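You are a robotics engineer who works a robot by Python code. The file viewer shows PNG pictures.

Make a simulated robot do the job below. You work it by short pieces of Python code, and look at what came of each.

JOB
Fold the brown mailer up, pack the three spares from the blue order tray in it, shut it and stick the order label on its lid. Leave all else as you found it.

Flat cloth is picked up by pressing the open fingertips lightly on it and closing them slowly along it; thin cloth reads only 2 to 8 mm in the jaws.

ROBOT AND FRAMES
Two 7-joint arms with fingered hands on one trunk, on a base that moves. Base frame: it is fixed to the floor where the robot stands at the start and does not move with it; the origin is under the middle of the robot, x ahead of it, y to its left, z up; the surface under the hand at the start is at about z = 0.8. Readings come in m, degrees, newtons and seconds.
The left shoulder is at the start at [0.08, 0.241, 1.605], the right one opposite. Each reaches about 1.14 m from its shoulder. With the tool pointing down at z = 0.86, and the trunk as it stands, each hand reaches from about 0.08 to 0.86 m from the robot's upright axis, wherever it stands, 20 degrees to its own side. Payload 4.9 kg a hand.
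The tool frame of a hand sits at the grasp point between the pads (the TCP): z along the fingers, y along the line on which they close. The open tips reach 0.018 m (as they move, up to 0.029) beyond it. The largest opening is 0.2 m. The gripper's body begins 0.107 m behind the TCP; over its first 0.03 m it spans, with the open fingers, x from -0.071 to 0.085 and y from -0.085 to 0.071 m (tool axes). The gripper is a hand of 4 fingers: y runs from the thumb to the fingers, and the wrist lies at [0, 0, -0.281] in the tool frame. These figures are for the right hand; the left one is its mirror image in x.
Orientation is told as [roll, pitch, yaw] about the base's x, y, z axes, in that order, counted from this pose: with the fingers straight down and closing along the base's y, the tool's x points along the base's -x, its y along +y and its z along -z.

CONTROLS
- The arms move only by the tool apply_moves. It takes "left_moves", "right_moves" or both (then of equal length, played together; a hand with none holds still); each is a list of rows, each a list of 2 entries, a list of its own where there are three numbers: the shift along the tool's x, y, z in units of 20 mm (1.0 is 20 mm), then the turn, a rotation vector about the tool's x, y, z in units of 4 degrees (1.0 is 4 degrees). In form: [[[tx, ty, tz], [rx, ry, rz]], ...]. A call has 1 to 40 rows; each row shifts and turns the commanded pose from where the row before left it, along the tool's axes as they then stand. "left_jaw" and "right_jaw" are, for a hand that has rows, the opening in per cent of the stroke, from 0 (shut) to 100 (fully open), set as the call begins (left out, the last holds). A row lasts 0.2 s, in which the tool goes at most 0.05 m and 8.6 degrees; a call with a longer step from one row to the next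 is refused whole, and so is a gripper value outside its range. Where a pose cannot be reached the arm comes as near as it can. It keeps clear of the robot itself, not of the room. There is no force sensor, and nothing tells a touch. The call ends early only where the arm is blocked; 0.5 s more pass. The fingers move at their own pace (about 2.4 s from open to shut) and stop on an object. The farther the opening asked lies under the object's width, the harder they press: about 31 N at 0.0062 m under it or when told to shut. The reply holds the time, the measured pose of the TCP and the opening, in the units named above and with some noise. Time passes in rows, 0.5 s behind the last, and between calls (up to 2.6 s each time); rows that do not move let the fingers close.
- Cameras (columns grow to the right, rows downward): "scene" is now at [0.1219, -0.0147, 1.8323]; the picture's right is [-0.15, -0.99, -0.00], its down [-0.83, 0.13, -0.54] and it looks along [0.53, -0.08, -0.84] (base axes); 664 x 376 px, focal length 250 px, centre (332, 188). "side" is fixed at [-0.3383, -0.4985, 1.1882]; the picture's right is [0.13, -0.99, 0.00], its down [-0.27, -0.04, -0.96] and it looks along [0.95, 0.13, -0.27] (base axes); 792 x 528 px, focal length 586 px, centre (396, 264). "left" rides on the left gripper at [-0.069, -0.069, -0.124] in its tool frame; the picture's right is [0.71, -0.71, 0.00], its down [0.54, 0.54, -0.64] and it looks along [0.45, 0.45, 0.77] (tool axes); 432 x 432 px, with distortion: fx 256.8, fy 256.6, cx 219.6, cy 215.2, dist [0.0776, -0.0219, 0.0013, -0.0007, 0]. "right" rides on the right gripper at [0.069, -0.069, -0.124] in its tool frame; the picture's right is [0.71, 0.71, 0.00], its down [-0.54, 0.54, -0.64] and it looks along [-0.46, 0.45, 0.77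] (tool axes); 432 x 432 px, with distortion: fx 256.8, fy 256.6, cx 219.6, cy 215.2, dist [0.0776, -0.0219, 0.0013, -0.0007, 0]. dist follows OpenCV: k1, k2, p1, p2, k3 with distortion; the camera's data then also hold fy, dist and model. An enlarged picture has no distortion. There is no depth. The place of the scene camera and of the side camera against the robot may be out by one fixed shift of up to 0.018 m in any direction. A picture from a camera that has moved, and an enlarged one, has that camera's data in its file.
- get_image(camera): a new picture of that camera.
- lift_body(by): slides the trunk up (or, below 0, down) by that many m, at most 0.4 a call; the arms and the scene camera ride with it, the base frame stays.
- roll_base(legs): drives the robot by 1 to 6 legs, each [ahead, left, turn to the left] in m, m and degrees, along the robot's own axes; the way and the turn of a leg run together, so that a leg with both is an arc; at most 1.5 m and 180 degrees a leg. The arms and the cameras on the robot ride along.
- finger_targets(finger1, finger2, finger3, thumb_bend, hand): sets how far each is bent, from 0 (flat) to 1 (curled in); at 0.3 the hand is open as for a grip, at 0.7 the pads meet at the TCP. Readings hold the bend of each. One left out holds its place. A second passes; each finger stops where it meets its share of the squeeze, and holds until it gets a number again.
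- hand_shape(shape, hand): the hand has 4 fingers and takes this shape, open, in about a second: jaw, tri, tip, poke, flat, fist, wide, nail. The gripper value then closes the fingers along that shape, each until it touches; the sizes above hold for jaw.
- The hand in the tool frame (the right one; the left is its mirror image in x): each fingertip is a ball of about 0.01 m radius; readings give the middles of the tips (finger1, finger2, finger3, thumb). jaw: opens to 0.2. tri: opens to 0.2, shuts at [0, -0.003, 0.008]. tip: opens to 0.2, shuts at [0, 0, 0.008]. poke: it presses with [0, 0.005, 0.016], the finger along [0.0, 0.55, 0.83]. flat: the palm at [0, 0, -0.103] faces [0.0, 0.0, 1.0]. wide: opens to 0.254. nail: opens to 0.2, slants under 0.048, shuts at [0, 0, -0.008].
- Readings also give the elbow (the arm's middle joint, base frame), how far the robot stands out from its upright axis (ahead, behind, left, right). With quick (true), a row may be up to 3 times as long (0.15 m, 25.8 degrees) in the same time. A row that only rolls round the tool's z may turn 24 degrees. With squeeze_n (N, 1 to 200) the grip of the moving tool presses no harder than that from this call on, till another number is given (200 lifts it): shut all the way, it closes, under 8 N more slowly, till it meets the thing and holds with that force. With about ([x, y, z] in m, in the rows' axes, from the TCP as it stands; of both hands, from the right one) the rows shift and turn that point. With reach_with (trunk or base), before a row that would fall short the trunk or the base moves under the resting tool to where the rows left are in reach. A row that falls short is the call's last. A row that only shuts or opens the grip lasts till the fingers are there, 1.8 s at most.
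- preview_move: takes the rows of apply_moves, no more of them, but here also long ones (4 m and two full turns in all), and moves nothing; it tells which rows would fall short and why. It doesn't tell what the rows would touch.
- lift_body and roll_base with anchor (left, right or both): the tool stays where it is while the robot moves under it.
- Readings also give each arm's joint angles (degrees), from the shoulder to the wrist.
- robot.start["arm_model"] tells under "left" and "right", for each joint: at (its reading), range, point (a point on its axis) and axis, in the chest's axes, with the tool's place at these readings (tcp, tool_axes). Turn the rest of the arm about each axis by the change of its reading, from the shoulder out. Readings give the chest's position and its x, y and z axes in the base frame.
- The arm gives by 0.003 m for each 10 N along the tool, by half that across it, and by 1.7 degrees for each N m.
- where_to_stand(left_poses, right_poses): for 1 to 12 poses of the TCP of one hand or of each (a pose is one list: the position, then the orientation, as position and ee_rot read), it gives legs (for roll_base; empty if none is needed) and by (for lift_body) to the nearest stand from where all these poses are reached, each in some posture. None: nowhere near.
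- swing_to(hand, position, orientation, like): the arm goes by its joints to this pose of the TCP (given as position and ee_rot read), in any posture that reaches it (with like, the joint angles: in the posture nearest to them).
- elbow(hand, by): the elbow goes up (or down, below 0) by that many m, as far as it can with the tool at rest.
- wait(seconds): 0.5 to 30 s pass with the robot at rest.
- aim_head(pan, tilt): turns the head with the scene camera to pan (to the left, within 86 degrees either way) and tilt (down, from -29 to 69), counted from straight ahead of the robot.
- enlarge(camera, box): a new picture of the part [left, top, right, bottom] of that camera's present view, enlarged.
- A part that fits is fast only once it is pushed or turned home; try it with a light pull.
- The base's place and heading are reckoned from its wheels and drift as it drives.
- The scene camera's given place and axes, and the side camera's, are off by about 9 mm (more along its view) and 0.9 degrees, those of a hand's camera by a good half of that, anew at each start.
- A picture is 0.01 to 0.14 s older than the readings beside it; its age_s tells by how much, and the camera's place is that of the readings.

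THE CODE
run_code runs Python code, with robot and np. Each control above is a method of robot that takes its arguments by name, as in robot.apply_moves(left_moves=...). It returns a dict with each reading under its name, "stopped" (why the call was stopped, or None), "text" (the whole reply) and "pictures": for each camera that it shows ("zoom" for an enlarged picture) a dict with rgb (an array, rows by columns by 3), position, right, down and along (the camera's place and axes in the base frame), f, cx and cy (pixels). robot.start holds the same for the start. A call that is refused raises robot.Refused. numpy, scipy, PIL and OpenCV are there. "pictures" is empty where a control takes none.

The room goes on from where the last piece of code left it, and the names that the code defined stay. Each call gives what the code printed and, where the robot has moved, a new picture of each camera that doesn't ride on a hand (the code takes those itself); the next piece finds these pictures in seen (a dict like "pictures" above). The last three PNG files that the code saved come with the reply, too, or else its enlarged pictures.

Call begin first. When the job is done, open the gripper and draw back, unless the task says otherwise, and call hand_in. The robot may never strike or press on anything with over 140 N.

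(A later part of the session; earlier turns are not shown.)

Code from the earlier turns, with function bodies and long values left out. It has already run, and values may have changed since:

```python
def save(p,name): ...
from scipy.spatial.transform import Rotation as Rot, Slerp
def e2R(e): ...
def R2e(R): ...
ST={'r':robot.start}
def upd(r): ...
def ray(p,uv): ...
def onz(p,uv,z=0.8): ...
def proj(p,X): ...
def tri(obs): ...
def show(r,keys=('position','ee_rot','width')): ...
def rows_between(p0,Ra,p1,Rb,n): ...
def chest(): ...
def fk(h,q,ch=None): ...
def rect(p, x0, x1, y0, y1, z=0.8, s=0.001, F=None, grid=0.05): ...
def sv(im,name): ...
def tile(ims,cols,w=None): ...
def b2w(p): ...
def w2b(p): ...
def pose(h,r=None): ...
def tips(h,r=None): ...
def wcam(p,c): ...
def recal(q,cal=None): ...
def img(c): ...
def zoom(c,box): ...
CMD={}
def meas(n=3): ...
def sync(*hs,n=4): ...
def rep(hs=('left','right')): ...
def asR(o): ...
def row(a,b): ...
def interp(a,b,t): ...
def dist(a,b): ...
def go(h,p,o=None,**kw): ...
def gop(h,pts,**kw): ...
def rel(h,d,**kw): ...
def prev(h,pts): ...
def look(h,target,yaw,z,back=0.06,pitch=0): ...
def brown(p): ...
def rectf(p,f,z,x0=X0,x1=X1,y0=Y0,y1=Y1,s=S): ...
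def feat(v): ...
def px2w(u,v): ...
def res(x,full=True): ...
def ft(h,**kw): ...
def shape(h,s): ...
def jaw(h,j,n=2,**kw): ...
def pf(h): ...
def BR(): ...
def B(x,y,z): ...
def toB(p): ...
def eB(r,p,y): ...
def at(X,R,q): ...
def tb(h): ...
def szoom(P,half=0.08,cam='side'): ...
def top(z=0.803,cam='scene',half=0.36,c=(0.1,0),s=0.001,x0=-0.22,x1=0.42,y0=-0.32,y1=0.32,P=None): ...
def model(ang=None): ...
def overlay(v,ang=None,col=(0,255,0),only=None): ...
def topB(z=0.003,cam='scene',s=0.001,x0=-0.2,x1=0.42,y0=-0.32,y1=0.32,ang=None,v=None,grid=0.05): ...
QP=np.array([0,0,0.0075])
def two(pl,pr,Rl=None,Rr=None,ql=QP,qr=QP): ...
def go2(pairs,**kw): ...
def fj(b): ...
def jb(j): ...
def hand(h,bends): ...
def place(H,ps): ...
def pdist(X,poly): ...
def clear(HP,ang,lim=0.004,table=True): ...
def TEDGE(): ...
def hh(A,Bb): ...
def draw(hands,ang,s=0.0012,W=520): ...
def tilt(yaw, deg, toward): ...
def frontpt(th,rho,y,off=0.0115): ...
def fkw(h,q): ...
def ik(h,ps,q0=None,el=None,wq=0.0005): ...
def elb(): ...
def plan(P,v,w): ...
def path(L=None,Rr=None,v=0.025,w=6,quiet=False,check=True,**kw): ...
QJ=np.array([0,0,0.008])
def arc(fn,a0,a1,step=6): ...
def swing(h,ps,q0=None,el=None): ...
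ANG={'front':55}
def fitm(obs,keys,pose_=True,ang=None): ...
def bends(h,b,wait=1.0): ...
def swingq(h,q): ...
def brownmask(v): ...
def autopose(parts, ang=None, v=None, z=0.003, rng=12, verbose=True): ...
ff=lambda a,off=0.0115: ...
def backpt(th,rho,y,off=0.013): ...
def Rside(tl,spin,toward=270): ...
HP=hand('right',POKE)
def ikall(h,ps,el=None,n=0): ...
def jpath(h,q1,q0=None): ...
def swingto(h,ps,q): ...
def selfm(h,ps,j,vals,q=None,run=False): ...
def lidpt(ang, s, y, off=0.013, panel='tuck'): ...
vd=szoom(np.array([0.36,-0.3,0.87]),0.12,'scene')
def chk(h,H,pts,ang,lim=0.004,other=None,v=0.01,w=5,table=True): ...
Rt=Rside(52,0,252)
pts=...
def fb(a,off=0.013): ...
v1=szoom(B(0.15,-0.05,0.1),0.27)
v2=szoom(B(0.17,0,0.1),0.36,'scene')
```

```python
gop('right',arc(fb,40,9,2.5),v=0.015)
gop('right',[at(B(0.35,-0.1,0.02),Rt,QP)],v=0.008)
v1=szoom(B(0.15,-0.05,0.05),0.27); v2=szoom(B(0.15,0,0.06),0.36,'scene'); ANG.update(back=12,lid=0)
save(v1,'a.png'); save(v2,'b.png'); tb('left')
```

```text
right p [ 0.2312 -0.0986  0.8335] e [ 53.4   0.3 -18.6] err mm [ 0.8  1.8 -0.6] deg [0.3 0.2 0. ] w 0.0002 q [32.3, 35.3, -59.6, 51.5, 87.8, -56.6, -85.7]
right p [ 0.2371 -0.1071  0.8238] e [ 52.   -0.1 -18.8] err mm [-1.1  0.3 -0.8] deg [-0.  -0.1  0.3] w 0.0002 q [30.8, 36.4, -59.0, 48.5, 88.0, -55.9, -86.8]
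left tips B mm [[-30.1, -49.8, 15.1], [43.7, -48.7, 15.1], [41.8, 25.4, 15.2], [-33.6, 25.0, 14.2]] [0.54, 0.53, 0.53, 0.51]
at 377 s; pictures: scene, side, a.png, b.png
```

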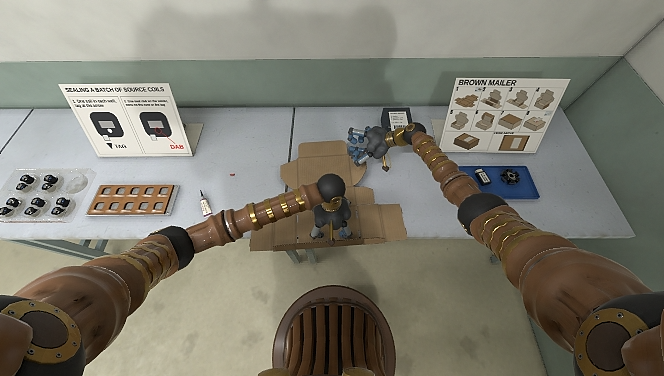

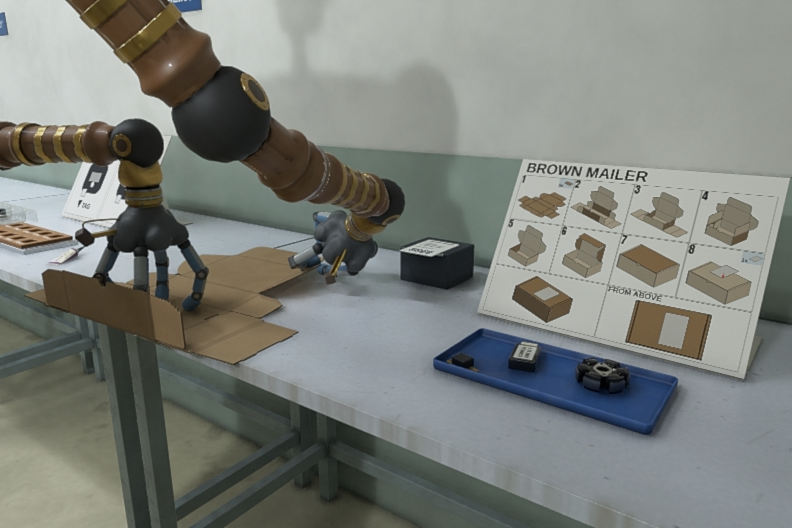

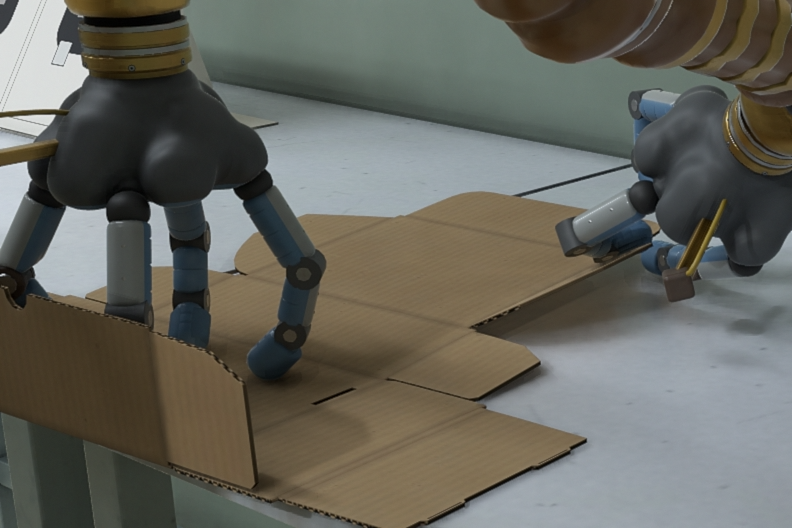

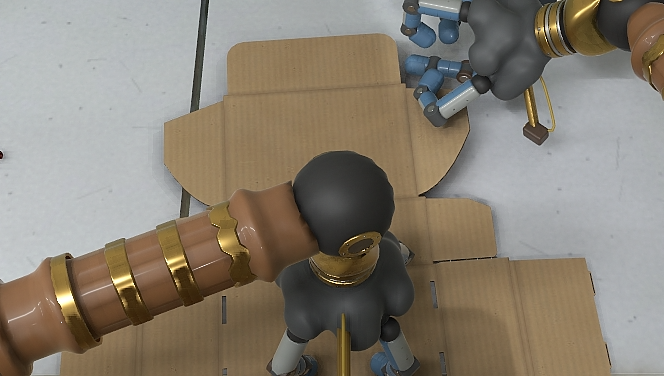

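```python
ANG.update(back=7,lid=-2)
fitm([(v2,'lid',2,(223,96)),(v2,'lid',3,(406,83)),(v2,'fL',4,(164,123)),(v2,'iR',2,(586,259)),(v2,'eBR',1,(497,257)),(v2,'eBR',2,(490,207)),(v1,'eBR',2,(539,363)),(v1,'lid',2,(404,217)),(v1,'fL',4,(303,215)),(v1,'back',3,(472,330)),(v1,'iR',2,(585,439)),(v1,'eFR',1,(256,488))],['back','lid'])
sv(tile([overlay(v1,ANG),overlay(v2,ANG)],2),'a.png')
print(clear(place(HP,CMD['right']),ANG,lim=0.01))
for tl,sp,tw in [(52,0,255),(52,20,255),(55,20,262),(55,30,262),(55,40,262)]:
    for y in (-0.115,-0.09):
        pr=at(lidpt(ANG,0.348,y,0.018),Rside(tl,sp,tw),QP)
        S_=place(HP,pr)[0]; Wp=np.array([B(*s[:3]) for s in S_]); dd=np.linalg.norm(np.maximum(0,np.maximum([0.28,-0.37,0.7]-Wp,Wp-[0.44,-0.245,0.875])),axis=1)-S_[:,3]
        print(tl,sp,tw,y,clear(place(HP,pr),ANG,lim=0.008),round(dd.min(),3),ik('right',pr)[1])
```

```text
{'o': array([-0.1076,  0.0067]), 'yaw': np.float64(2.746353440797213)} {'front': 88, 'back': 6.4, 'lid': -2.9, 'fR': 26.1} res px [ 0.  0. -2.  1. -0. -1. -2. -1. -0.  1. -0.  1. -1. -1. -5. -0.  5. -0.  2.  0.  2.  0. -1.  3.]
{'th_tip/tuck': 9, 'f1_1/fR': 3, 'f1_2/fR': -1, 'f1_tip/fR': 4}
52 0 255 -0.115 {'f1_2/lid': 6, 'th_tip/tuck': 8, 'f1_0/fR': 0, 'f1_1/fR': -10, 'f1_2/fR': -13, 'f1_tip/fR': 4, 'th_0/table': 8, 'th_1/table': 0, 'th_2/table': -4, 'th_tip/table': -4} 0.01 (np.float64(1.335717499149901e-06), np.float64(0.0002234974921055753))
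52 0 255 -0.09 {'f1_1/lid': 0, 'f1_2/lid': -4, 'f1_tip/lid': 4, 'f1_2/tuck': 3, 'f1_tip/tuck': 6, 'th_1/tuck': 6, 'th_2/tuck': 0, 'th_tip/tuck': 5, 'f1_1/fR': 1, 'f1_2/fR': -2, 'f1_tip/fR': 1, 'th_0/table': 8, 'th_1/table': 0, 'th_2/table': -4, 'th_tip/table': -4} 0.027 (np.float64(1.0419684390583293e-06), np.float64(0.00017246255590509053))
52 20 255 -0.115 {'th_tip/tuck': 8, 'f1_2/fR': 4, 'f3_1/table': 2, 'f3_2/table': 0, 'th_1/table': 1, 'th_2/table': -4, 'th_tip/table': -4} 0.001 (np.float64(1.0172823595383073e-06), np.float64(0.0001683771801575324))
52 20 255 -0.09 {'th_1/tuck': 4, 'th_2/tuck': 0, 'th_tip/tuck': 5, 'cam/fR': 1, 'f3_1/table': 2, 'f3_2/table': 0, 'th_1/table': 1, 'th_2/table': -4, 'th_tip/table': -4} 0.02 (np.float64(7.676009530955056e-07), np.float64(0.00012436683933093998))
55 20 262 -0.115 {'th_tip/tuck': 8, 'f1_1/fR': 5, 'f1_2/fR': 0, 'f3_1/table': -1, 'f3_2/table': -2, 'th_0/table': 5, 'th_1/table': -1, 'th_2/table': -5, 'th_tip/table': -4} -0.01 (np.float64(0.013032004304755847), np.float64(2.1644689279357987))
55 20 262 -0.09 {'th_1/tuck': 6, 'th_2/tuck': 1, 'th_tip/tuck': 5, 'f1_2/fR': 8, 'f3_1/table': -1, 'f3_2/table': -2, 'th_0/table': 5, 'th_1/table': -1, 'th_2/table': -5, 'th_tip/table': -4} 0.014 (np.float64(0.01145765745408448), np.float64(1.8871563009144494))
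55 30 262 -0.115 {'th_tip/tuck': 8, 'f3_0/table': -1, 'f3_1/table': -9, 'f3_2/table': -9, 'f3_tip/table': 8, 'th_0/table': 8, 'th_1/table': 0, 'th_2/table': -4, 'th_tip/table': -4} -0.015 (np.float64(0.013032126825855993), np.float64(2.1644833658606975))
55 30 262 -0.09 {'th_1/tuck': 5, 'th_2/tuck': 0, 'th_tip/tuck': 5, 'f3_0/table': -1, 'f3_1/table': -9, 'f3_2/table': -9, 'f3_tip/table': 8, 'th_0/table': 8, 'th_1/table': 0, 'th_2/table': -4, 'th_tip/table': -4} 0.01 (np.float64(0.01145806007497166), np.float64(1.8872235411368792))
55 40 262 -0.115 {'th_tip/tuck': 8, 'f3_0/table': -11, 'f3_1/table': -18, 'f3_2/table': -16, 'f3_tip/table': 4, 'th_1/table': 1, 'th_2/table': -4, 'th_tip/table': -4} -0.013 (np.float64(0.013033272942157597), np.float64(2.164682902799682))
55 40 262 -0.09 {'th_1/tuck': 3, 'th_2/tuck': -1, 'th_tip/tuck': 5, 'f3_0/table': -11, 'f3_1/table': -18, 'f3_2/table': -16, 'f3_tip/table': 4, 'th_1/table': 1, 'th_2/table': -4, 'th_tip/table': -4} 0.008 (np.float64(0.011459301823706566), np.float64(1.887432116411356))
at 377 s; pictures: a.png
```

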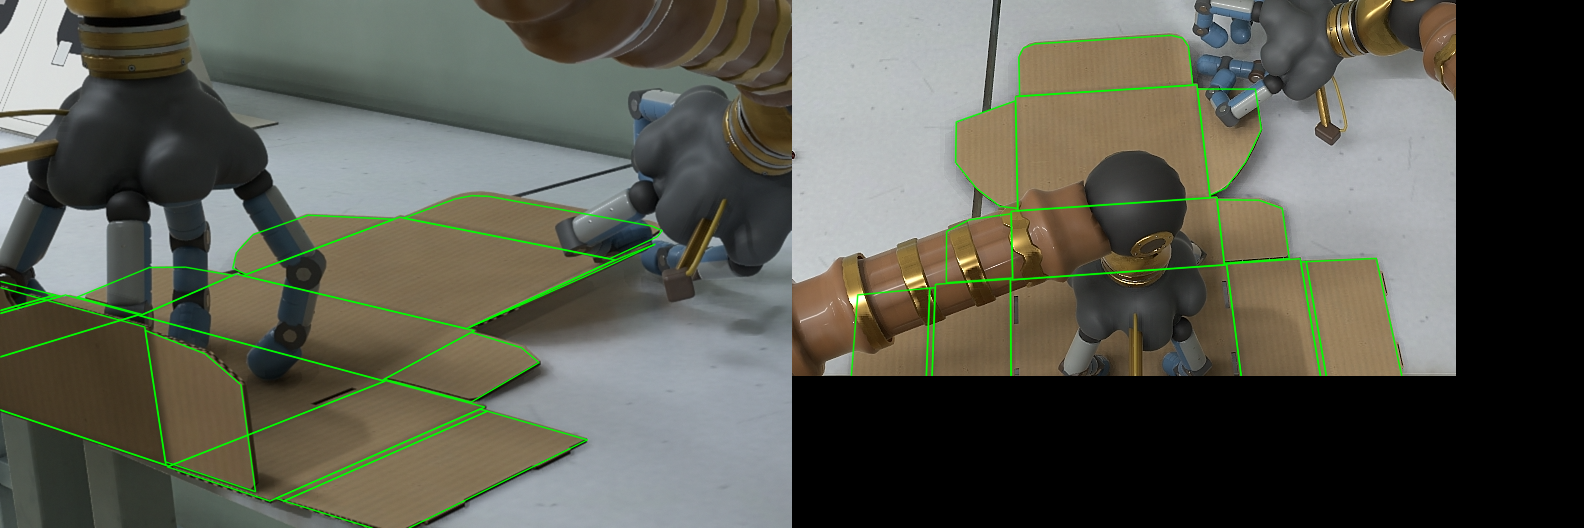

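```python
def chk(h,H,pts,ang,lim=0.004,other=None,v=0.01,w=5,table=True,ok=None,gate=-1):
    seq=plan({h:pts},v,w)[h]; out={}; m=(999,)
    for ps in seq:
        HP_=place(H,ps)
        for k,d in clear(HP_,ang,lim,table).items(): out[k]=min(out.get(k,99),d)
        if other is not None: m=min(m,hh(HP_,other))
    print('chk',out,m if other is not None else '')
    if ok is not None:
        bad={k:d for k,d in out.items() if d<gate and not any(k.startswith(o) for o in ok)}
        if bad or m[0]<4: raise RuntimeError('conflict %s %s'%(bad,m))
rel('left',[0,0,-0.003],v=0.002)
Rt=Rside(50,17,252)
pts=[at(toB0:=B(*(toB(tips('right')[3])+[0.003,0.0,0.003])),Rt,QP),at(B(0.35,-0.119,0.0125),Rt,QP),at(B(0.35,-0.091,0.0115),Rt,QP)]
chk('right',HP,pts,ANG,ok=('th_','f1_2/fR'))
gop('right',pts,v=0.005,w=4)
v1=szoom(B(0.3,-0.1,0.03),0.15); v2=szoom(B(0.25,0,0.06),0.26,'scene')
sv(tile([overlay(v1,ANG),overlay(v2,ANG)],2),'a.png')
```

```text
left p [-0.1026 -0.0087  0.8211] e [  -0.1    0.2 -136. ] err mm [ 1.9  1.9 12.1] deg [ 0.2 -0.1  0.8] w 0.0935 q [44.5, 33.6, -108.7, 103.9, 31.4, -91.8, 23.7]
chk {'f1_2/fR': 3, 'th_2/table': 2, 'th_tip/table': 1, 'th_2/tuck': -6, 'th_tip/tuck': -1, 'th_1/tuck': 2, 'cam/fR': 2} 
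right p [ 0.2436 -0.0738  0.8162] e [ 49.   12.9 -26.4] err mm [-1.3 -0.8 -0.1] deg [ 0.2 -0.2 -0.1] w 0.0002 q [23.5, 39.9, -58.6, 41.4, 91.1, -55.5, -72.7]
at 381 s; pictures: scene, side, a.png
```

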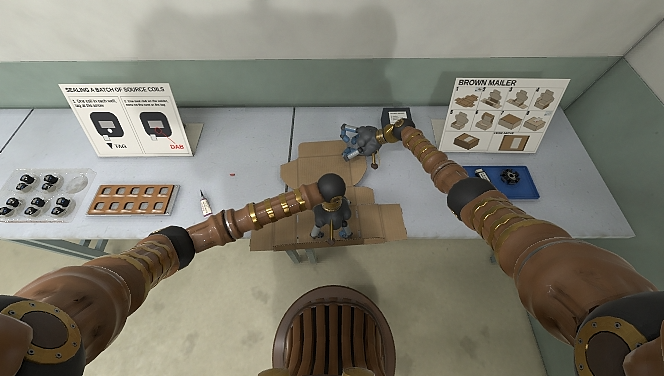

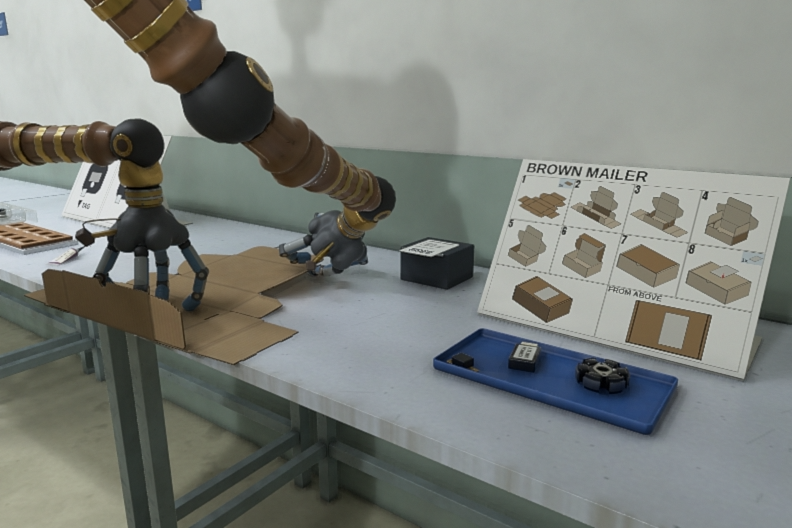

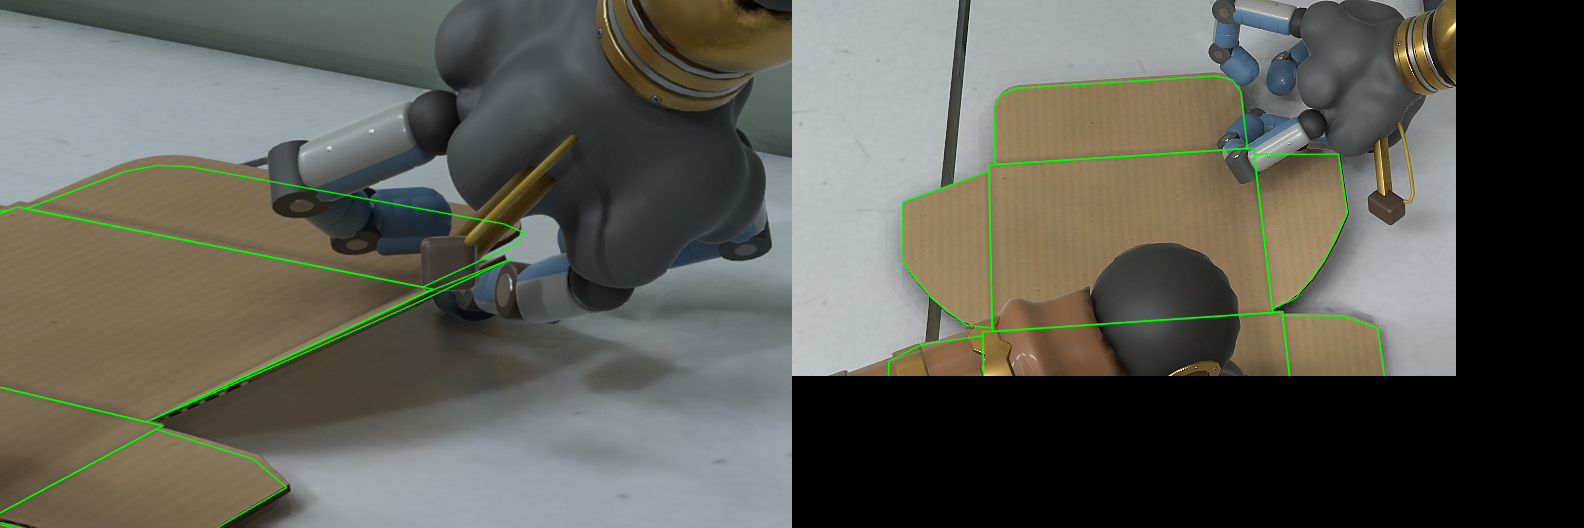

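```python
def Ry(a): return Rot.from_rotvec(np.radians(a)*BR()[:,1]).as_matrix()
def anb(a): return {**ANG,'back':a,'lid':float(np.interp(a,[6,25,70,135],[-2,10,15,22]))}
def fb(a,off=0.013):
    an=anb(a); d=a+an['lid']-4
    R=Ry(-0.7*d)@Rside(float(np.interp(a,[6,20,40],[50,60,74])),float(np.interp(a,[6,30],[17,0])),float(np.interp(a,[6,30],[252,270])))
    return at(lidpt(an,0.347,-0.09,off),R,QP)
PL=place(hand('left',[jb(48)]*4),pose('left'))
for a in (7,12,20,30,45,60,70):
    q,e,E=ik('right',fb(a),el=np.array([-0.3,-0.55,1.2])); print(a,clear(place(HP,fb(a)),anb(a)),clear(PL,anb(a),table=False,lim=0.003),hh(PL,place(HP,fb(a))),q.round(0),np.round(e,3))
```

```text
7 {'th_1/tuck': 1, 'th_2/tuck': -6, 'th_tip/tuck': 0, 'cam/fR': 3} {'f1_tip/floor': 0, 'f2_tip/floor': 0, 'f3_tip/floor': 0, 'th_tip/floor': 0} (160, 'f2_1', 'cam') [ 26.  44. -74.  41. 106. -51. -77.] [0.    0.001]
12 {'th_1/tuck': 3, 'th_2/tuck': -5, 'th_tip/tuck': 0} {'f1_tip/floor': 0, 'f2_tip/floor': 0, 'f3_tip/floor': 0, 'th_tip/floor': 0} (162, 'f2_1', 'f1_1') [ 31.  44. -76.  47. 110. -51. -87.] [0. 0.]
20 {'th_2/tuck': -3, 'th_tip/tuck': 0} {'f1_tip/floor': 0, 'f2_tip/floor': 0, 'f3_tip/floor': 0, 'th_tip/floor': 0} (153, 'f2_1', 'f1_1') [  38.   43.  -78.   55.  114.  -55. -104.] [0. 0.]
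30 {'th_2/tuck': -1, 'th_tip/tuck': 0, 'f1_0/fR': -2, 'f1_1/fR': -3, 'f1_2/fR': -4} {'f1_tip/floor': 0, 'f2_tip/floor': 0, 'f3_tip/floor': 0, 'th_tip/floor': 0} (151, 'f2_1', 'f1_1') [  42.   43.  -79.   60.  118.  -61. -123.] [0. 0.]
45 {'th_2/tuck': 1, 'th_tip/tuck': 1, 'f1_0/fR': -6, 'f1_1/fR': -3, 'f1_2/fR': -4} {'f1_tip/floor': 0, 'f2_tip/floor': 0, 'f3_tip/floor': 0, 'th_tip/floor': 0} (125, 'palm', 'f1_1') [  55.   42.  -87.   74.  124.  -60. -133.] [0. 0.]
60 {'th_2/tuck': 1, 'th_tip/tuck': 1, 'f1_0/fR': 0, 'f1_1/fR': 1, 'f1_2/fR': 0} {'f1_tip/floor': 0, 'f2_tip/floor': 0, 'f3_tip/floor': 0, 'th_tip/floor': 0} (87, 'wrist', 'f2_1') [  70.   44. -100.   91.  125.  -52. -140.] [0. 0.]
70 {'th_2/tuck': 1, 'th_tip/tuck': 1, 'f1_1/fR': 4, 'f1_2/fR': 3} {'f1_tip/floor': 0, 'f2_tip/floor': 0, 'f3_tip/floor': 0, 'th_tip/floor': 0} (55, 'wrist', 'f2_1') [  79.   46. -109.  100.  127.  -48. -148.] [0. 0.]
at 381 s; pictures: none, as the robot has not moved
```

```python
def mk(k,tl,sp,tw):
    def fb(a,off=0.013):
        an=anb(a); d=a+an['lid']-4; u=float(np.interp(a,[6,25],[0,1]))
        R=Ry(-k*d)@Rside(50+(tl-50)*u,17+(sp-17)*u,252+(tw-252)*u)
        return at(lidpt(an,0.347,-0.09,off),R,QP)
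    return fb
for par in [(1,58,20,262),(0.8,58,25,262),(0.6,58,35,262),(0.8,60,30,270),(0.7,60,35,265),(0.9,62,35,270)]:
    fb=mk(*par); w={};m=999
    for a in (9,12,16,20,30,45,60,70):
        for k,d in clear(place(HP,fb(a)),anb(a),lim=0.008).items():
            if not k.startswith('th_'): w[k]=min(w.get(k,99),d)
        m=min(m,hh(PL,place(HP,fb(a)))[0])
    print(par,w,m,ik('right',fb(70),el=np.array([-0.3,-0.55,1.2]))[0].round(0))
```

```text
(1, 58, 20, 262) {'cam/fR': 3} 30 [ -83.  -38.   56.  106.  135.  -32. -164.]
(0.8, 58, 25, 262) {'cam/fR': 4} 39 [ -88.  -44.   58.  111.  120.  -26. -126.]
(0.6, 58, 35, 262) {'cam/fR': 5} 38 [ -4.  -7.  13. 114.  72. -79. -84.]
(0.8, 60, 30, 270) {'cam/fR': 6} 52 [   4.   -6.    7.  112.   75.  -81. -110.]
(0.7, 60, 35, 265) {'cam/fR': 5} 50 [  1.  -7.   9. 112.  75. -80. -95.]
(0.9, 62, 35, 270) {'cam/fR': 5} 47 [   4.   -6.    8.  109.   80.  -80. -116.]
at 381 s; pictures: none, as the robot has not moved
```

```python
fb=mk(0.8,60,30,270)
gop('right',arc(fb,7,45,2.5),v=0.015)
v2=szoom(B(0.17,0,0.1),0.36,'scene'); im0=overlay(v2,anb(45))
gop('right',arc(fb,45,66,2.5),v=0.015); elb()
v1=szoom(B(0.1,-0.0,0.14),0.3); v2=szoom(B(0.12,0,0.14),0.36,'scene')
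sv(tile([overlay(v1,anb(66)),overlay(v2,anb(66)),im0],2),'a.png')
```

```text
right p [ 0.141  -0.079   1.0157] e [ 67.6 -15.3 -12.4] err mm [-0.7 -1.   0.8] deg [ 0.1  0.2 -0.1] w 0.0002 q [58.0, 20.6, -65.9, 91.1, 81.5, -68.9, -86.9]
right p [ 0.0475 -0.0804  1.064 ] e [ 73.1 -33.4 -15. ] err mm [0.2 2.1 0.9] deg [-0.1  0.1 -0.4] w 0.0002 q [80.8, -9.8, -62.9, 110.2, 66.8, -91.2, -109.0]
left elbow W [-0.269  0.371  1.126]
right elbow W [-0.448 -0.184  1.065]
at 388 s; pictures: scene, side, a.png
```

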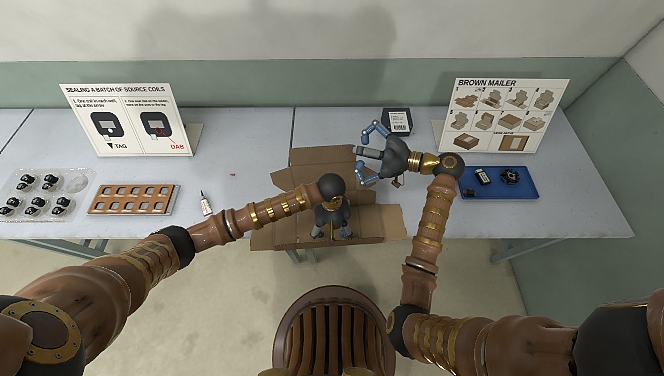

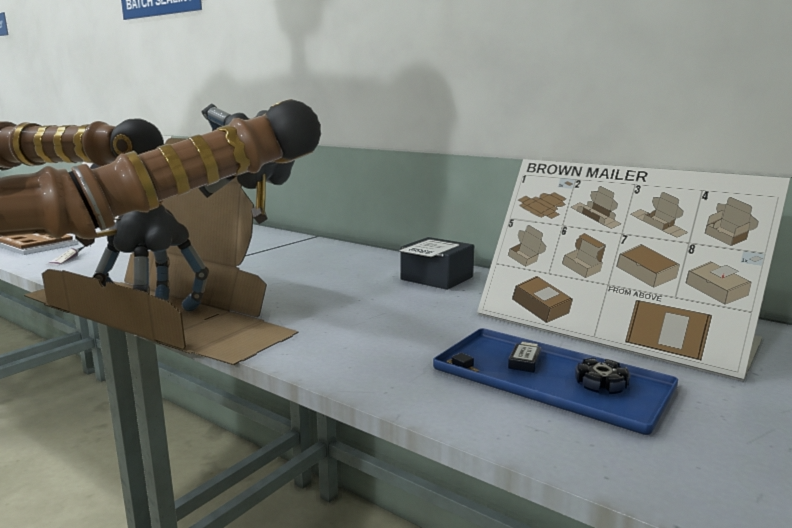

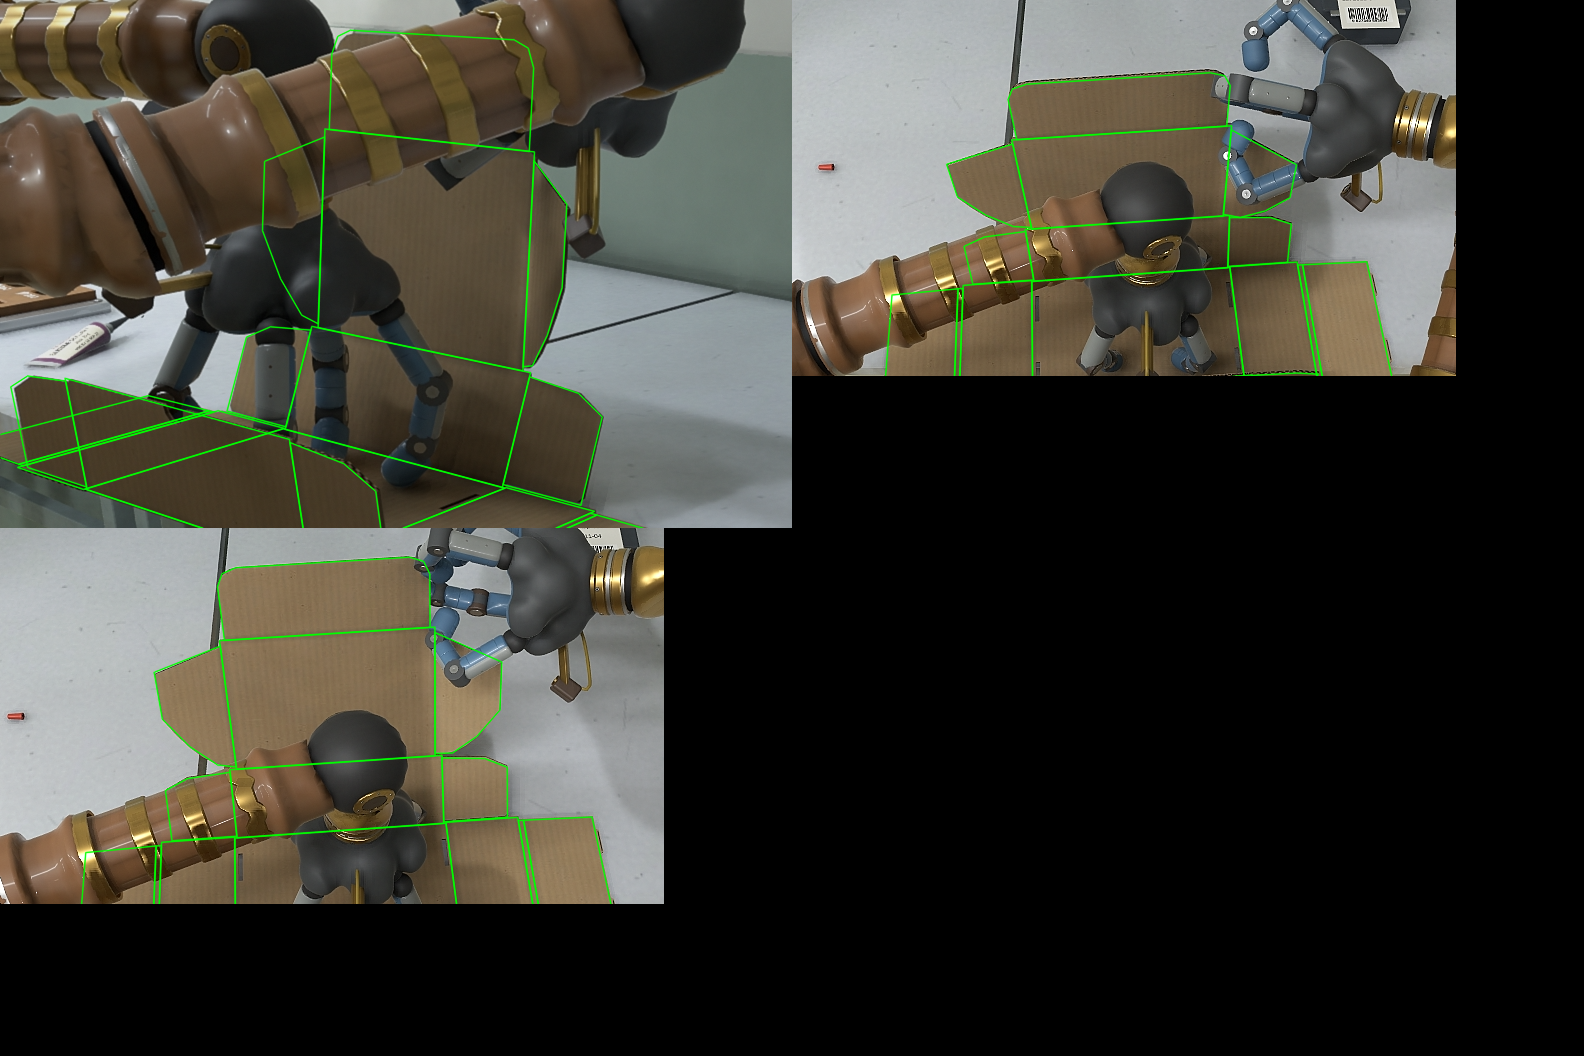

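```python
gop('right',arc(fb,66,45,2.5),v=0.015); elb()
gop('right',arc(fb,45,22,2.5),v=0.015); elb()
v1=szoom(B(0.13,-0.0,0.1),0.3); v2=szoom(B(0.12,0,0.1),0.36,'scene'); ANG.update(back=33,lid=-1)
sv(tile([overlay(v1,ANG),overlay(v2,ANG)],2),'a.png')
```

```text
right p [ 0.1415 -0.0783  1.0149] e [ 67.4 -15.5 -12.3] err mm [-0.2 -0.4 -0. ] deg [-0.1  0.  -0. ] w 0.0002 q [59.3, 21.9, -68.7, 91.1, 82.5, -67.2, -86.7]
left elbow W [-0.266  0.369  1.125]
right elbow W [-0.353 -0.381  1.093]
right p [ 0.2157 -0.0751  0.9198] e [ 61.8   3.4 -13.8] err mm [-1.4 -0.9 -0.7] deg [ 0.1 -0.2  0.3] w 0.0002 q [36.7, 36.0, -61.9, 60.5, 94.7, -63.5, -82.4]
left elbow W [-0.268  0.37   1.128]
right elbow W [-0.236 -0.387  1.155]
at 393 s; pictures: scene, side, a.png
```

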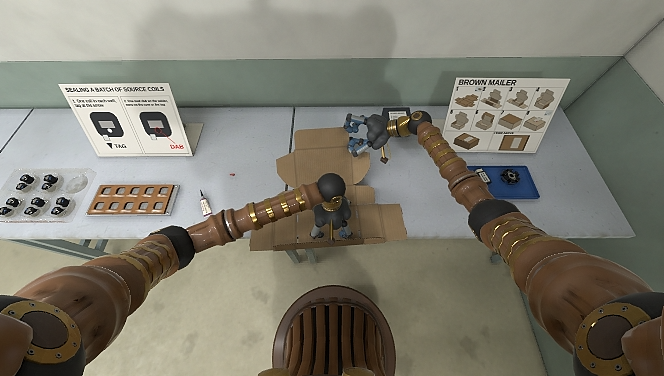

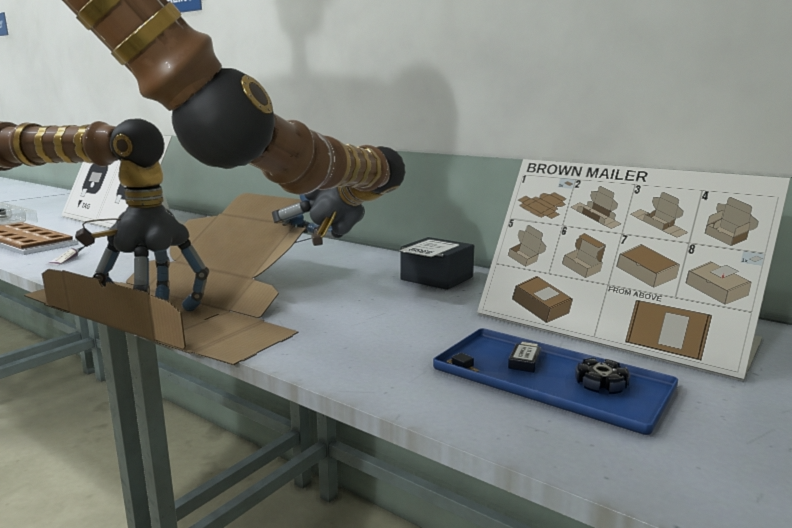

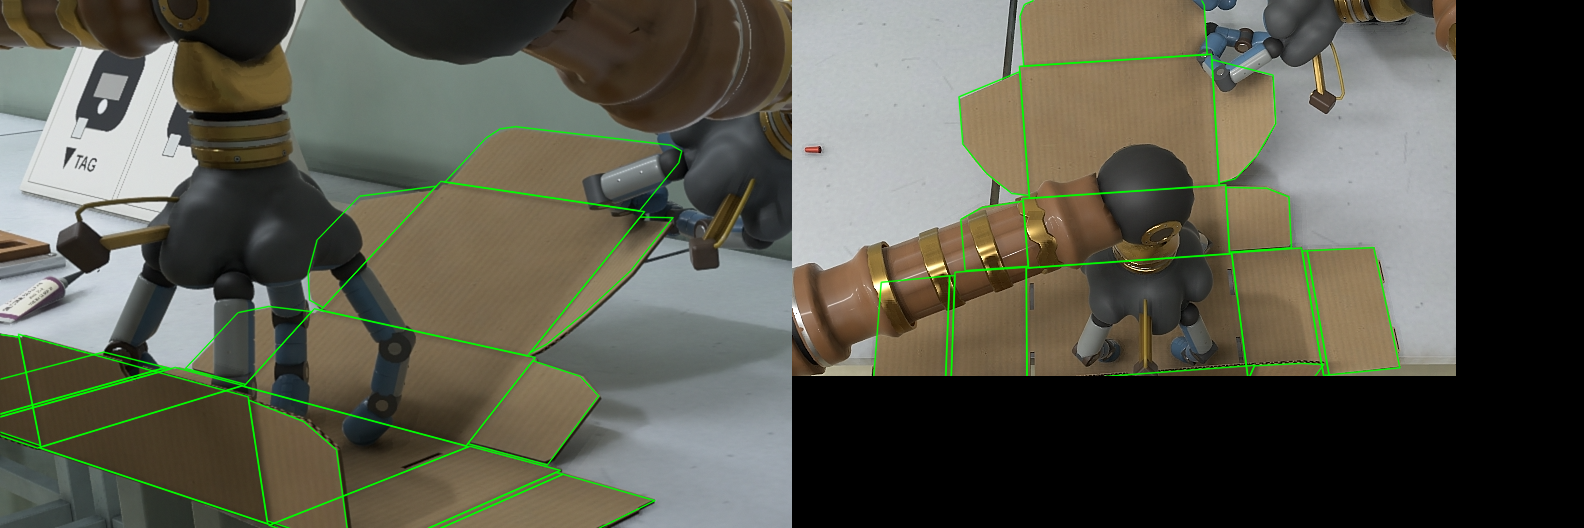

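```python
rel('left',[0,0,0.025],v=0.004,quiet=True)
Rl=eB(0,0,-135)
gop('left',[(B(0.0,0.0,0.13),Rl),(B(0.015,0.268,0.13),Rl)]); elb()
# at yaw -135: f1 -> front right, f2 -> back right, f3 -> back left, thumb -> front left
bl=[0.45,0.52,0.66,0.66]; HL=hand('left',bl); pl=at(B(0.016,0.264,0.013),Rl,QJ); bends('left',bl)
PL=place(HL,pl)
print(toB(np.array(ST['r']['left_fingertips'])@Rl.T+pl[0]).round(3))
def fb2(a,off=0.013):
    an=anb(a); d=a+an['lid']-4; 
    R=Ry(-0.8*d)@Rside(float(np.interp(a,[30,60],[60,78])),30,float(np.interp(a,[30,60],[270,278])))
    return at(lidpt(an,0.347,-0.09,off),R,QP)
for a in (30,45,60,75,90,105,120,134):
    q,e,E=ik('right',fb2(a),el=np.array([-0.35,-0.6,1.2]),q0=[60,40,-90,80,110,-70,-100]); print(a,clear(place(HP,fb2(a)),anb(a)),clear(PL,anb(a),table=False,lim=0.008),q.round(0),np.round(e,3),E.round(2))
sv(draw([PL,place(HP,fb2(134))],anb(134)),'a.png')
```

```text
left p [-0.1066  0.2779  0.9284] e [  -0.1   -0.3 -132.1] err mm [-1.2  2.7 -1.6] deg [-0.2  0.3  0.2] w 0.0956 q [82.2, 57.5, -119.5, 125.9, 47.3, -88.7, 11.9]
left elbow W [-0.376  0.596  1.251]
right elbow W [-0.235 -0.388  1.155]
fingers [0.45, 0.52, 0.66, 0.66] [[-0.0721, 0.0002, 0.008], [-0.0001, 0.0552, 0.0081], [0.0194, 0.0003, 0.0082], [-0.0001, -0.0199, 0.0077]] 0.0597
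[[-0.035  0.213  0.013]
 [ 0.055  0.225  0.013]
 [ 0.03   0.278  0.013]
 [ 0.002  0.278  0.013]]
30 {'th_2/tuck': -3, 'th_tip/tuck': 0} {'f1_tip/sL': 4, 'f1_2/tL': 6, 'f1_tip/tL': 1, 'f1_2/iL': 6, 'f1_tip/iL': 0, 'f2_2/iL': 6, 'f2_tip/iL': 0, 'f3_2/iL': 5, 'f3_tip/iL': 0, 'th_2/iL': 5, 'th_tip/iL': 0} [ 48.  47. -90.  70. 116. -49. -88.] [0. 0.] [-0.23 -0.47  1.2 ]
45 {'th_2/tuck': -1, 'th_tip/tuck': 1} {'f1_tip/sL': 4, 'f1_2/tL': 6, 'f1_tip/tL': 1, 'f1_2/iL': 6, 'f1_tip/iL': 0, 'f2_2/iL': 6, 'f2_tip/iL': 0, 'f3_2/iL': 5, 'f3_tip/iL': 0, 'th_2/iL': 5, 'th_tip/iL': 0} [  57.   47.  -94.   80.  123.  -53. -104.] [0. 0.] [-0.27 -0.5   1.2 ]
60 {'th_2/tuck': 1, 'th_tip/tuck': 1} {'f1_tip/sL': 4, 'f1_2/tL': 6, 'f1_tip/tL': 1, 'f1_2/iL': 6, 'f1_tip/iL': 0, 'f2_2/iL': 6, 'f2_tip/iL': 0, 'f3_2/iL': 5, 'f3_tip/iL': 0, 'th_2/iL': 5, 'th_tip/iL': 0} [  64.   47.  -98.   88.  126.  -58. -118.] [0. 0.] [-0.31 -0.52  1.2 ]
75 {'th_2/tuck': 1, 'th_tip/tuck': 2} {'f1_tip/sL': 4, 'f1_2/tL': 6, 'f1_tip/tL': 1, 'f1_2/iL': 6, 'f1_tip/iL': 0, 'f2_2/iL': 6, 'f2_tip/iL': 0, 'f3_2/iL': 5, 'f3_tip/iL': 0, 'th_2/iL': 5, 'th_tip/iL': 0} [  78.   49. -110.  103.  126.  -50. -130.] [0. 0.] [-0.38 -0.56  1.2 ]
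90 {'th_2/tuck': 2, 'th_tip/tuck': 2} {'f2_1/eBL': 3, 'f1_tip/sL': 4, 'f1_2/tL': 6, 'f1_tip/tL': 1, 'f1_2/iL': 6, 'f1_tip/iL': 0, 'f2_2/iL': 6, 'f2_tip/iL': 0, 'f3_2/iL': 5, 'f3_tip/iL': 0, 'th_2/iL': 5, 'th_tip/iL': 0} [  89.   54. -123.  112.  131.  -43. -150.] [0. 0.] [-0.44 -0.59  1.22]
105 {'th_2/tuck': 2, 'th_tip/tuck': 2} {'f2_1/eBL': 8, 'f1_tip/sL': 4, 'f1_2/tL': 6, 'f1_tip/tL': 1, 'f1_2/iL': 6, 'f1_tip/iL': 0, 'f2_2/iL': 6, 'f2_tip/iL': 0, 'f3_2/iL': 5, 'f3_tip/iL': 0, 'th_2/iL': 5, 'th_tip/iL': 0} [ 102.   52. -135.  116.  130.  -44. -170.] [0.    0.001] [-0.53 -0.58  1.21]
120 {'th_2/tuck': 2, 'th_tip/tuck': 3} {'f1_tip/sL': 4, 'f1_2/tL': 6, 'f1_tip/tL': 1, 'f1_2/iL': 6, 'f1_tip/iL': 0, 'f2_2/iL': 6, 'f2_tip/iL': 0, 'f3_2/iL': 5, 'f3_tip/iL': 0, 'th_2/iL': 5, 'th_tip/iL': 0} [ 105.   53. -140.  121.  117.  -41. -170.] [ 0.033 11.205] [-0.55 -0.58  1.21]
134 {'th_2/tuck': 2, 'th_tip/tuck': 3} {'f1_tip/sL': 4, 'f1_2/tL': 6, 'f1_tip/tL': 1, 'f1_2/iL': 6, 'f1_tip/iL': 0, 'f2_2/iL': 6, 'f2_tip/iL': 0, 'f3_2/iL': 5, 'f3_tip/iL': 0, 'th_2/iL': 5, 'th_tip/iL': 0} [ 105.   55. -145.  124.  104.  -36. -170.] [ 0.063 21.407] [-0.55 -0.58  1.22]
at 401 s; pictures: scene, side, a.png
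```

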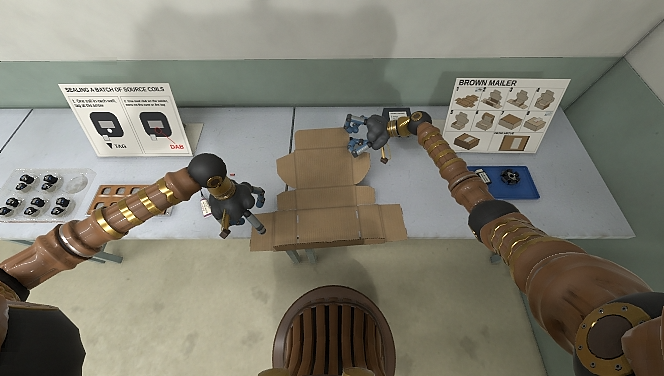

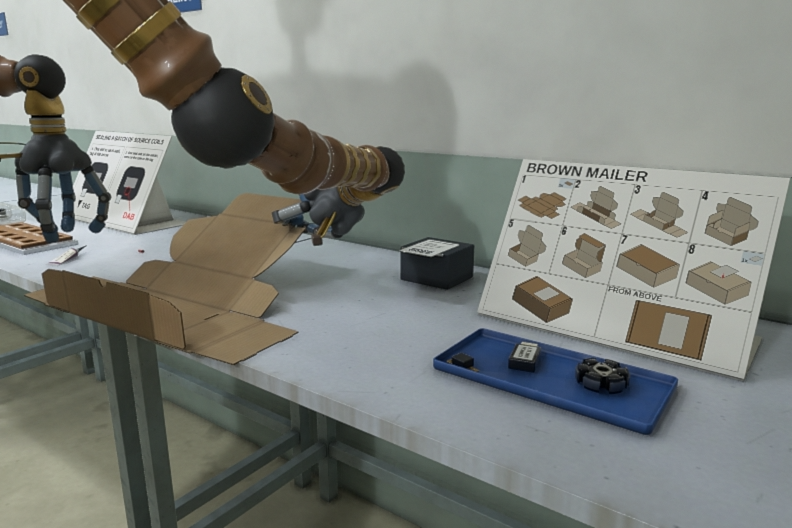

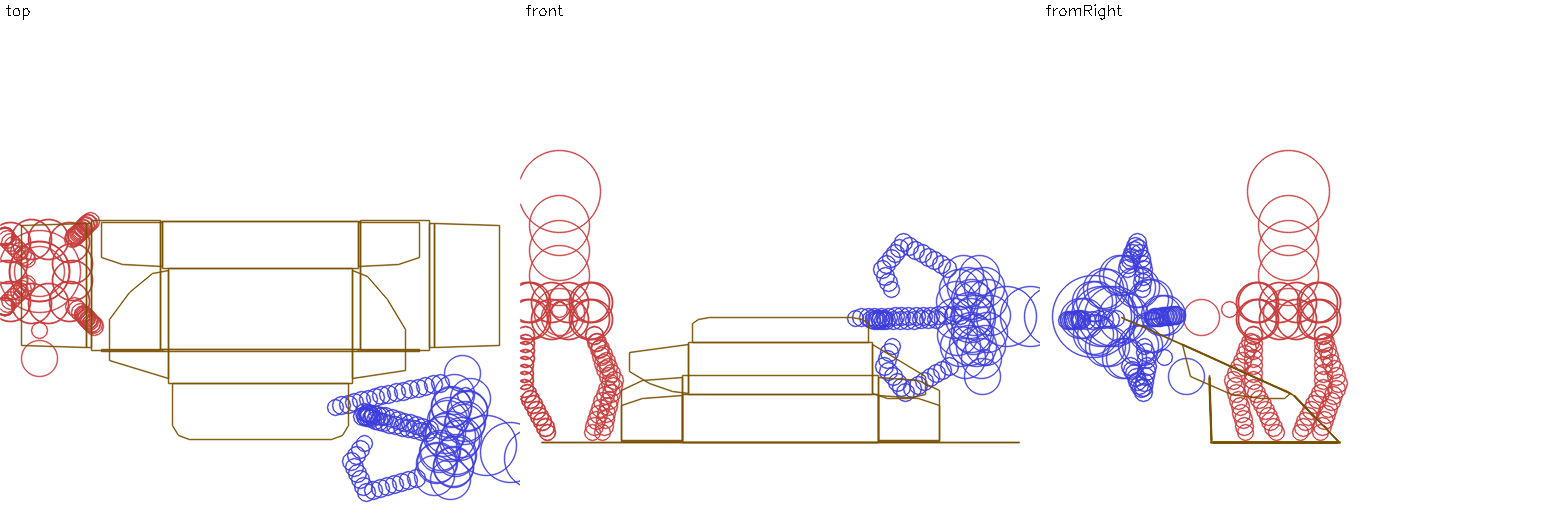

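```python
def fb2(a,off=0.013):
    an=anb(a); rot=float(np.interp(a,[20,30,60,90,134],[21,29,57,60,50]))
    R=Ry(-rot)@Rside(float(np.interp(a,[30,60,100,134],[60,78,88,95])),float(np.interp(a,[60,134],[30,30])),float(np.interp(a,[30,60,134],[270,278,292])))
    return at(lidpt(an,0.347,-0.088,off),R,QP)
q=[60,40,-90,80,110,-70,-100]
for a in (30,45,60,75,90,105,120,134):
    q,e,E=ik('right',fb2(a),el=np.array([-0.35,-0.6,1.2]),q0=q); print(a,clear(place(HP,fb2(a)),anb(a)),q.round(0),np.round(e,3),E.round(2),R2e(fb2(a)[1]).round(0))
sv(draw([PL,place(HP,fb2(134))],anb(134)),'a.png')
```

```text
30 {'th_1/tuck': 3, 'th_2/tuck': -4, 'th_tip/tuck': 0} [ 48.  47. -90.  70. 116. -49. -88.] [0. 0.] [-0.23 -0.47  1.2 ] [ 64.  -2. -12.]
45 {'th_2/tuck': -1, 'th_tip/tuck': 1} [  57.   48.  -95.   80.  124.  -51. -105.] [0. 0.] [-0.27 -0.5   1.2 ] [ 72. -15.  -4.]
60 {'th_2/tuck': 1, 'th_tip/tuck': 1} [  64.   49. -100.   88.  129.  -56. -121.] [0. 0.] [-0.3  -0.53  1.21] [ 75. -28.   4.]
75 {'th_2/tuck': 2, 'th_tip/tuck': 2} [  72.   52. -107.   99.  128.  -56. -120.] [0. 0.] [-0.34 -0.56  1.22] [ 75. -29.   9.]
90 {'th_2/tuck': 2, 'th_tip/tuck': 2} [  79.   54. -114.  107.  127.  -57. -121.] [0. 0.] [-0.38 -0.58  1.23] [ 74. -29.  14.]
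105 {'th_2/tuck': 2, 'th_tip/tuck': 2} [  82.   57. -122.  110.  128.  -57. -123.] [0. 0.] [-0.4  -0.6   1.24] [ 74. -25.  18.]
120 {'th_2/tuck': 2, 'th_tip/tuck': 3} [  82.   59. -131.  109.  130.  -57. -127.] [0. 0.] [-0.4  -0.61  1.25] [ 75. -20.  22.]
134 {'th_2/tuck': 1, 'th_tip/tuck': 3} [  79.   58. -137.  103.  134.  -58. -133.] [0. 0.] [-0.39 -0.6   1.25] [ 76. -16.  25.]
at 401 s; pictures: a.png
```

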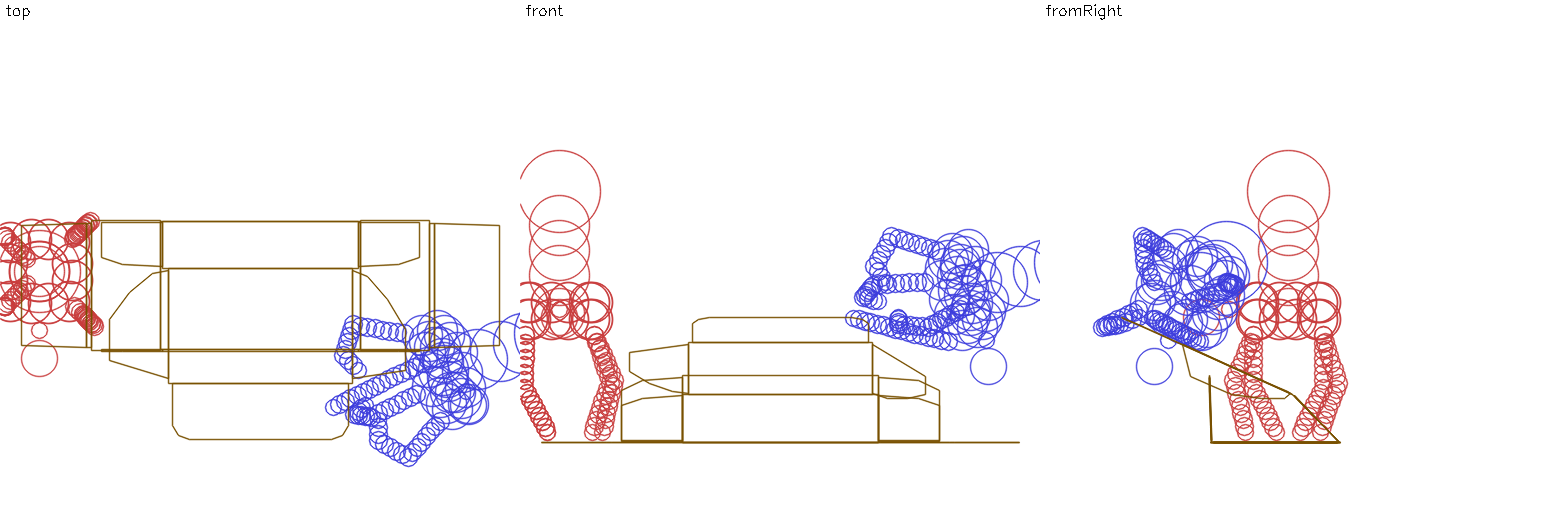

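```python
gop('left',[(pl[0]+[0,0,0.012],Rl)]); go('left',pl[0]+[0,0,-0.009],v=0.003); tb('left')
def elbow(h,by):
    r=upd(robot.elbow(hand=h,by=by)); print('elbow',r['stopped'],b2w(r[h+'_elbow']).round(2),(pose(h)[0]-CMD[h][0]).round(4))
elbow('right',0.06)
gop('right',arc(fb2,22,50,3),v=0.02); elb()
elbow('right',0.08)
gop('right',arc(fb2,50,80,3),v=0.02); elb()
v1=szoom(B(0.08,-0.0,0.12),0.3); v2=szoom(B(0.08,0,0.12),0.36,'scene')
sv(tile([overlay(v1,anb(80)),overlay(v2,anb(80))],2),'a.png')
```

```text
left p [-0.1044  0.2734  0.8324] e [  -0.1   -0.4 -132.1] err mm [-0.1  2.2 -0.6] deg [-0.2  0.3  0.2] w 0.0597 q [81.6, 53.2, -126.0, 115.0, 41.2, -80.0, 9.1]
left p [-0.1055  0.2742  0.8233] e [   0.1   -0.2 -132.1] err mm [-1.2  3.  11.3] deg [-0.2  0.1  0.2] w 0.0597 q [81.5, 52.6, -126.6, 113.2, 40.8, -78.5, 8.5]
left tips B mm [[-34.4, 215.7, 15.1], [54.0, 228.0, 15.3], [29.6, 280.2, 14.9], [2.0, 280.3, 14.8]] [0.45, 0.52, 0.66, 0.66]
elbow None [-0.2  -0.45  1.22] [-0.0014  0.0008 -0.0003]
right p [ 0.1234 -0.0774  1.0282] e [ 72.9 -19.2  -1.8] err mm [ 0.9  0.  -1. ] deg [-0.3 -0.1 -0.2] w 0.0002 q [60.6, 45.2, -94.3, 84.0, 120.9, -54.7, -107.7]
left elbow W [-0.381  0.567  1.214]
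right elbow W [-0.294 -0.503  1.185]
elbow None [-0.24 -0.55  1.27] [ 0.0003  0.0003 -0.0012]
right p [-0.0199 -0.0836  1.0754] e [ 74.4 -28.7  10.2] err mm [-0.7  0.8  1.5] deg [ 0.   0.1 -0.2] w 0.0002 q [72.1, 58.7, -114.0, 103.1, 135.9, -49.9, -125.1]
left elbow W [-0.382  0.565  1.212]
right elbow W [-0.331 -0.592  1.26 ]
at 412 s; pictures: scene, side, a.png
```

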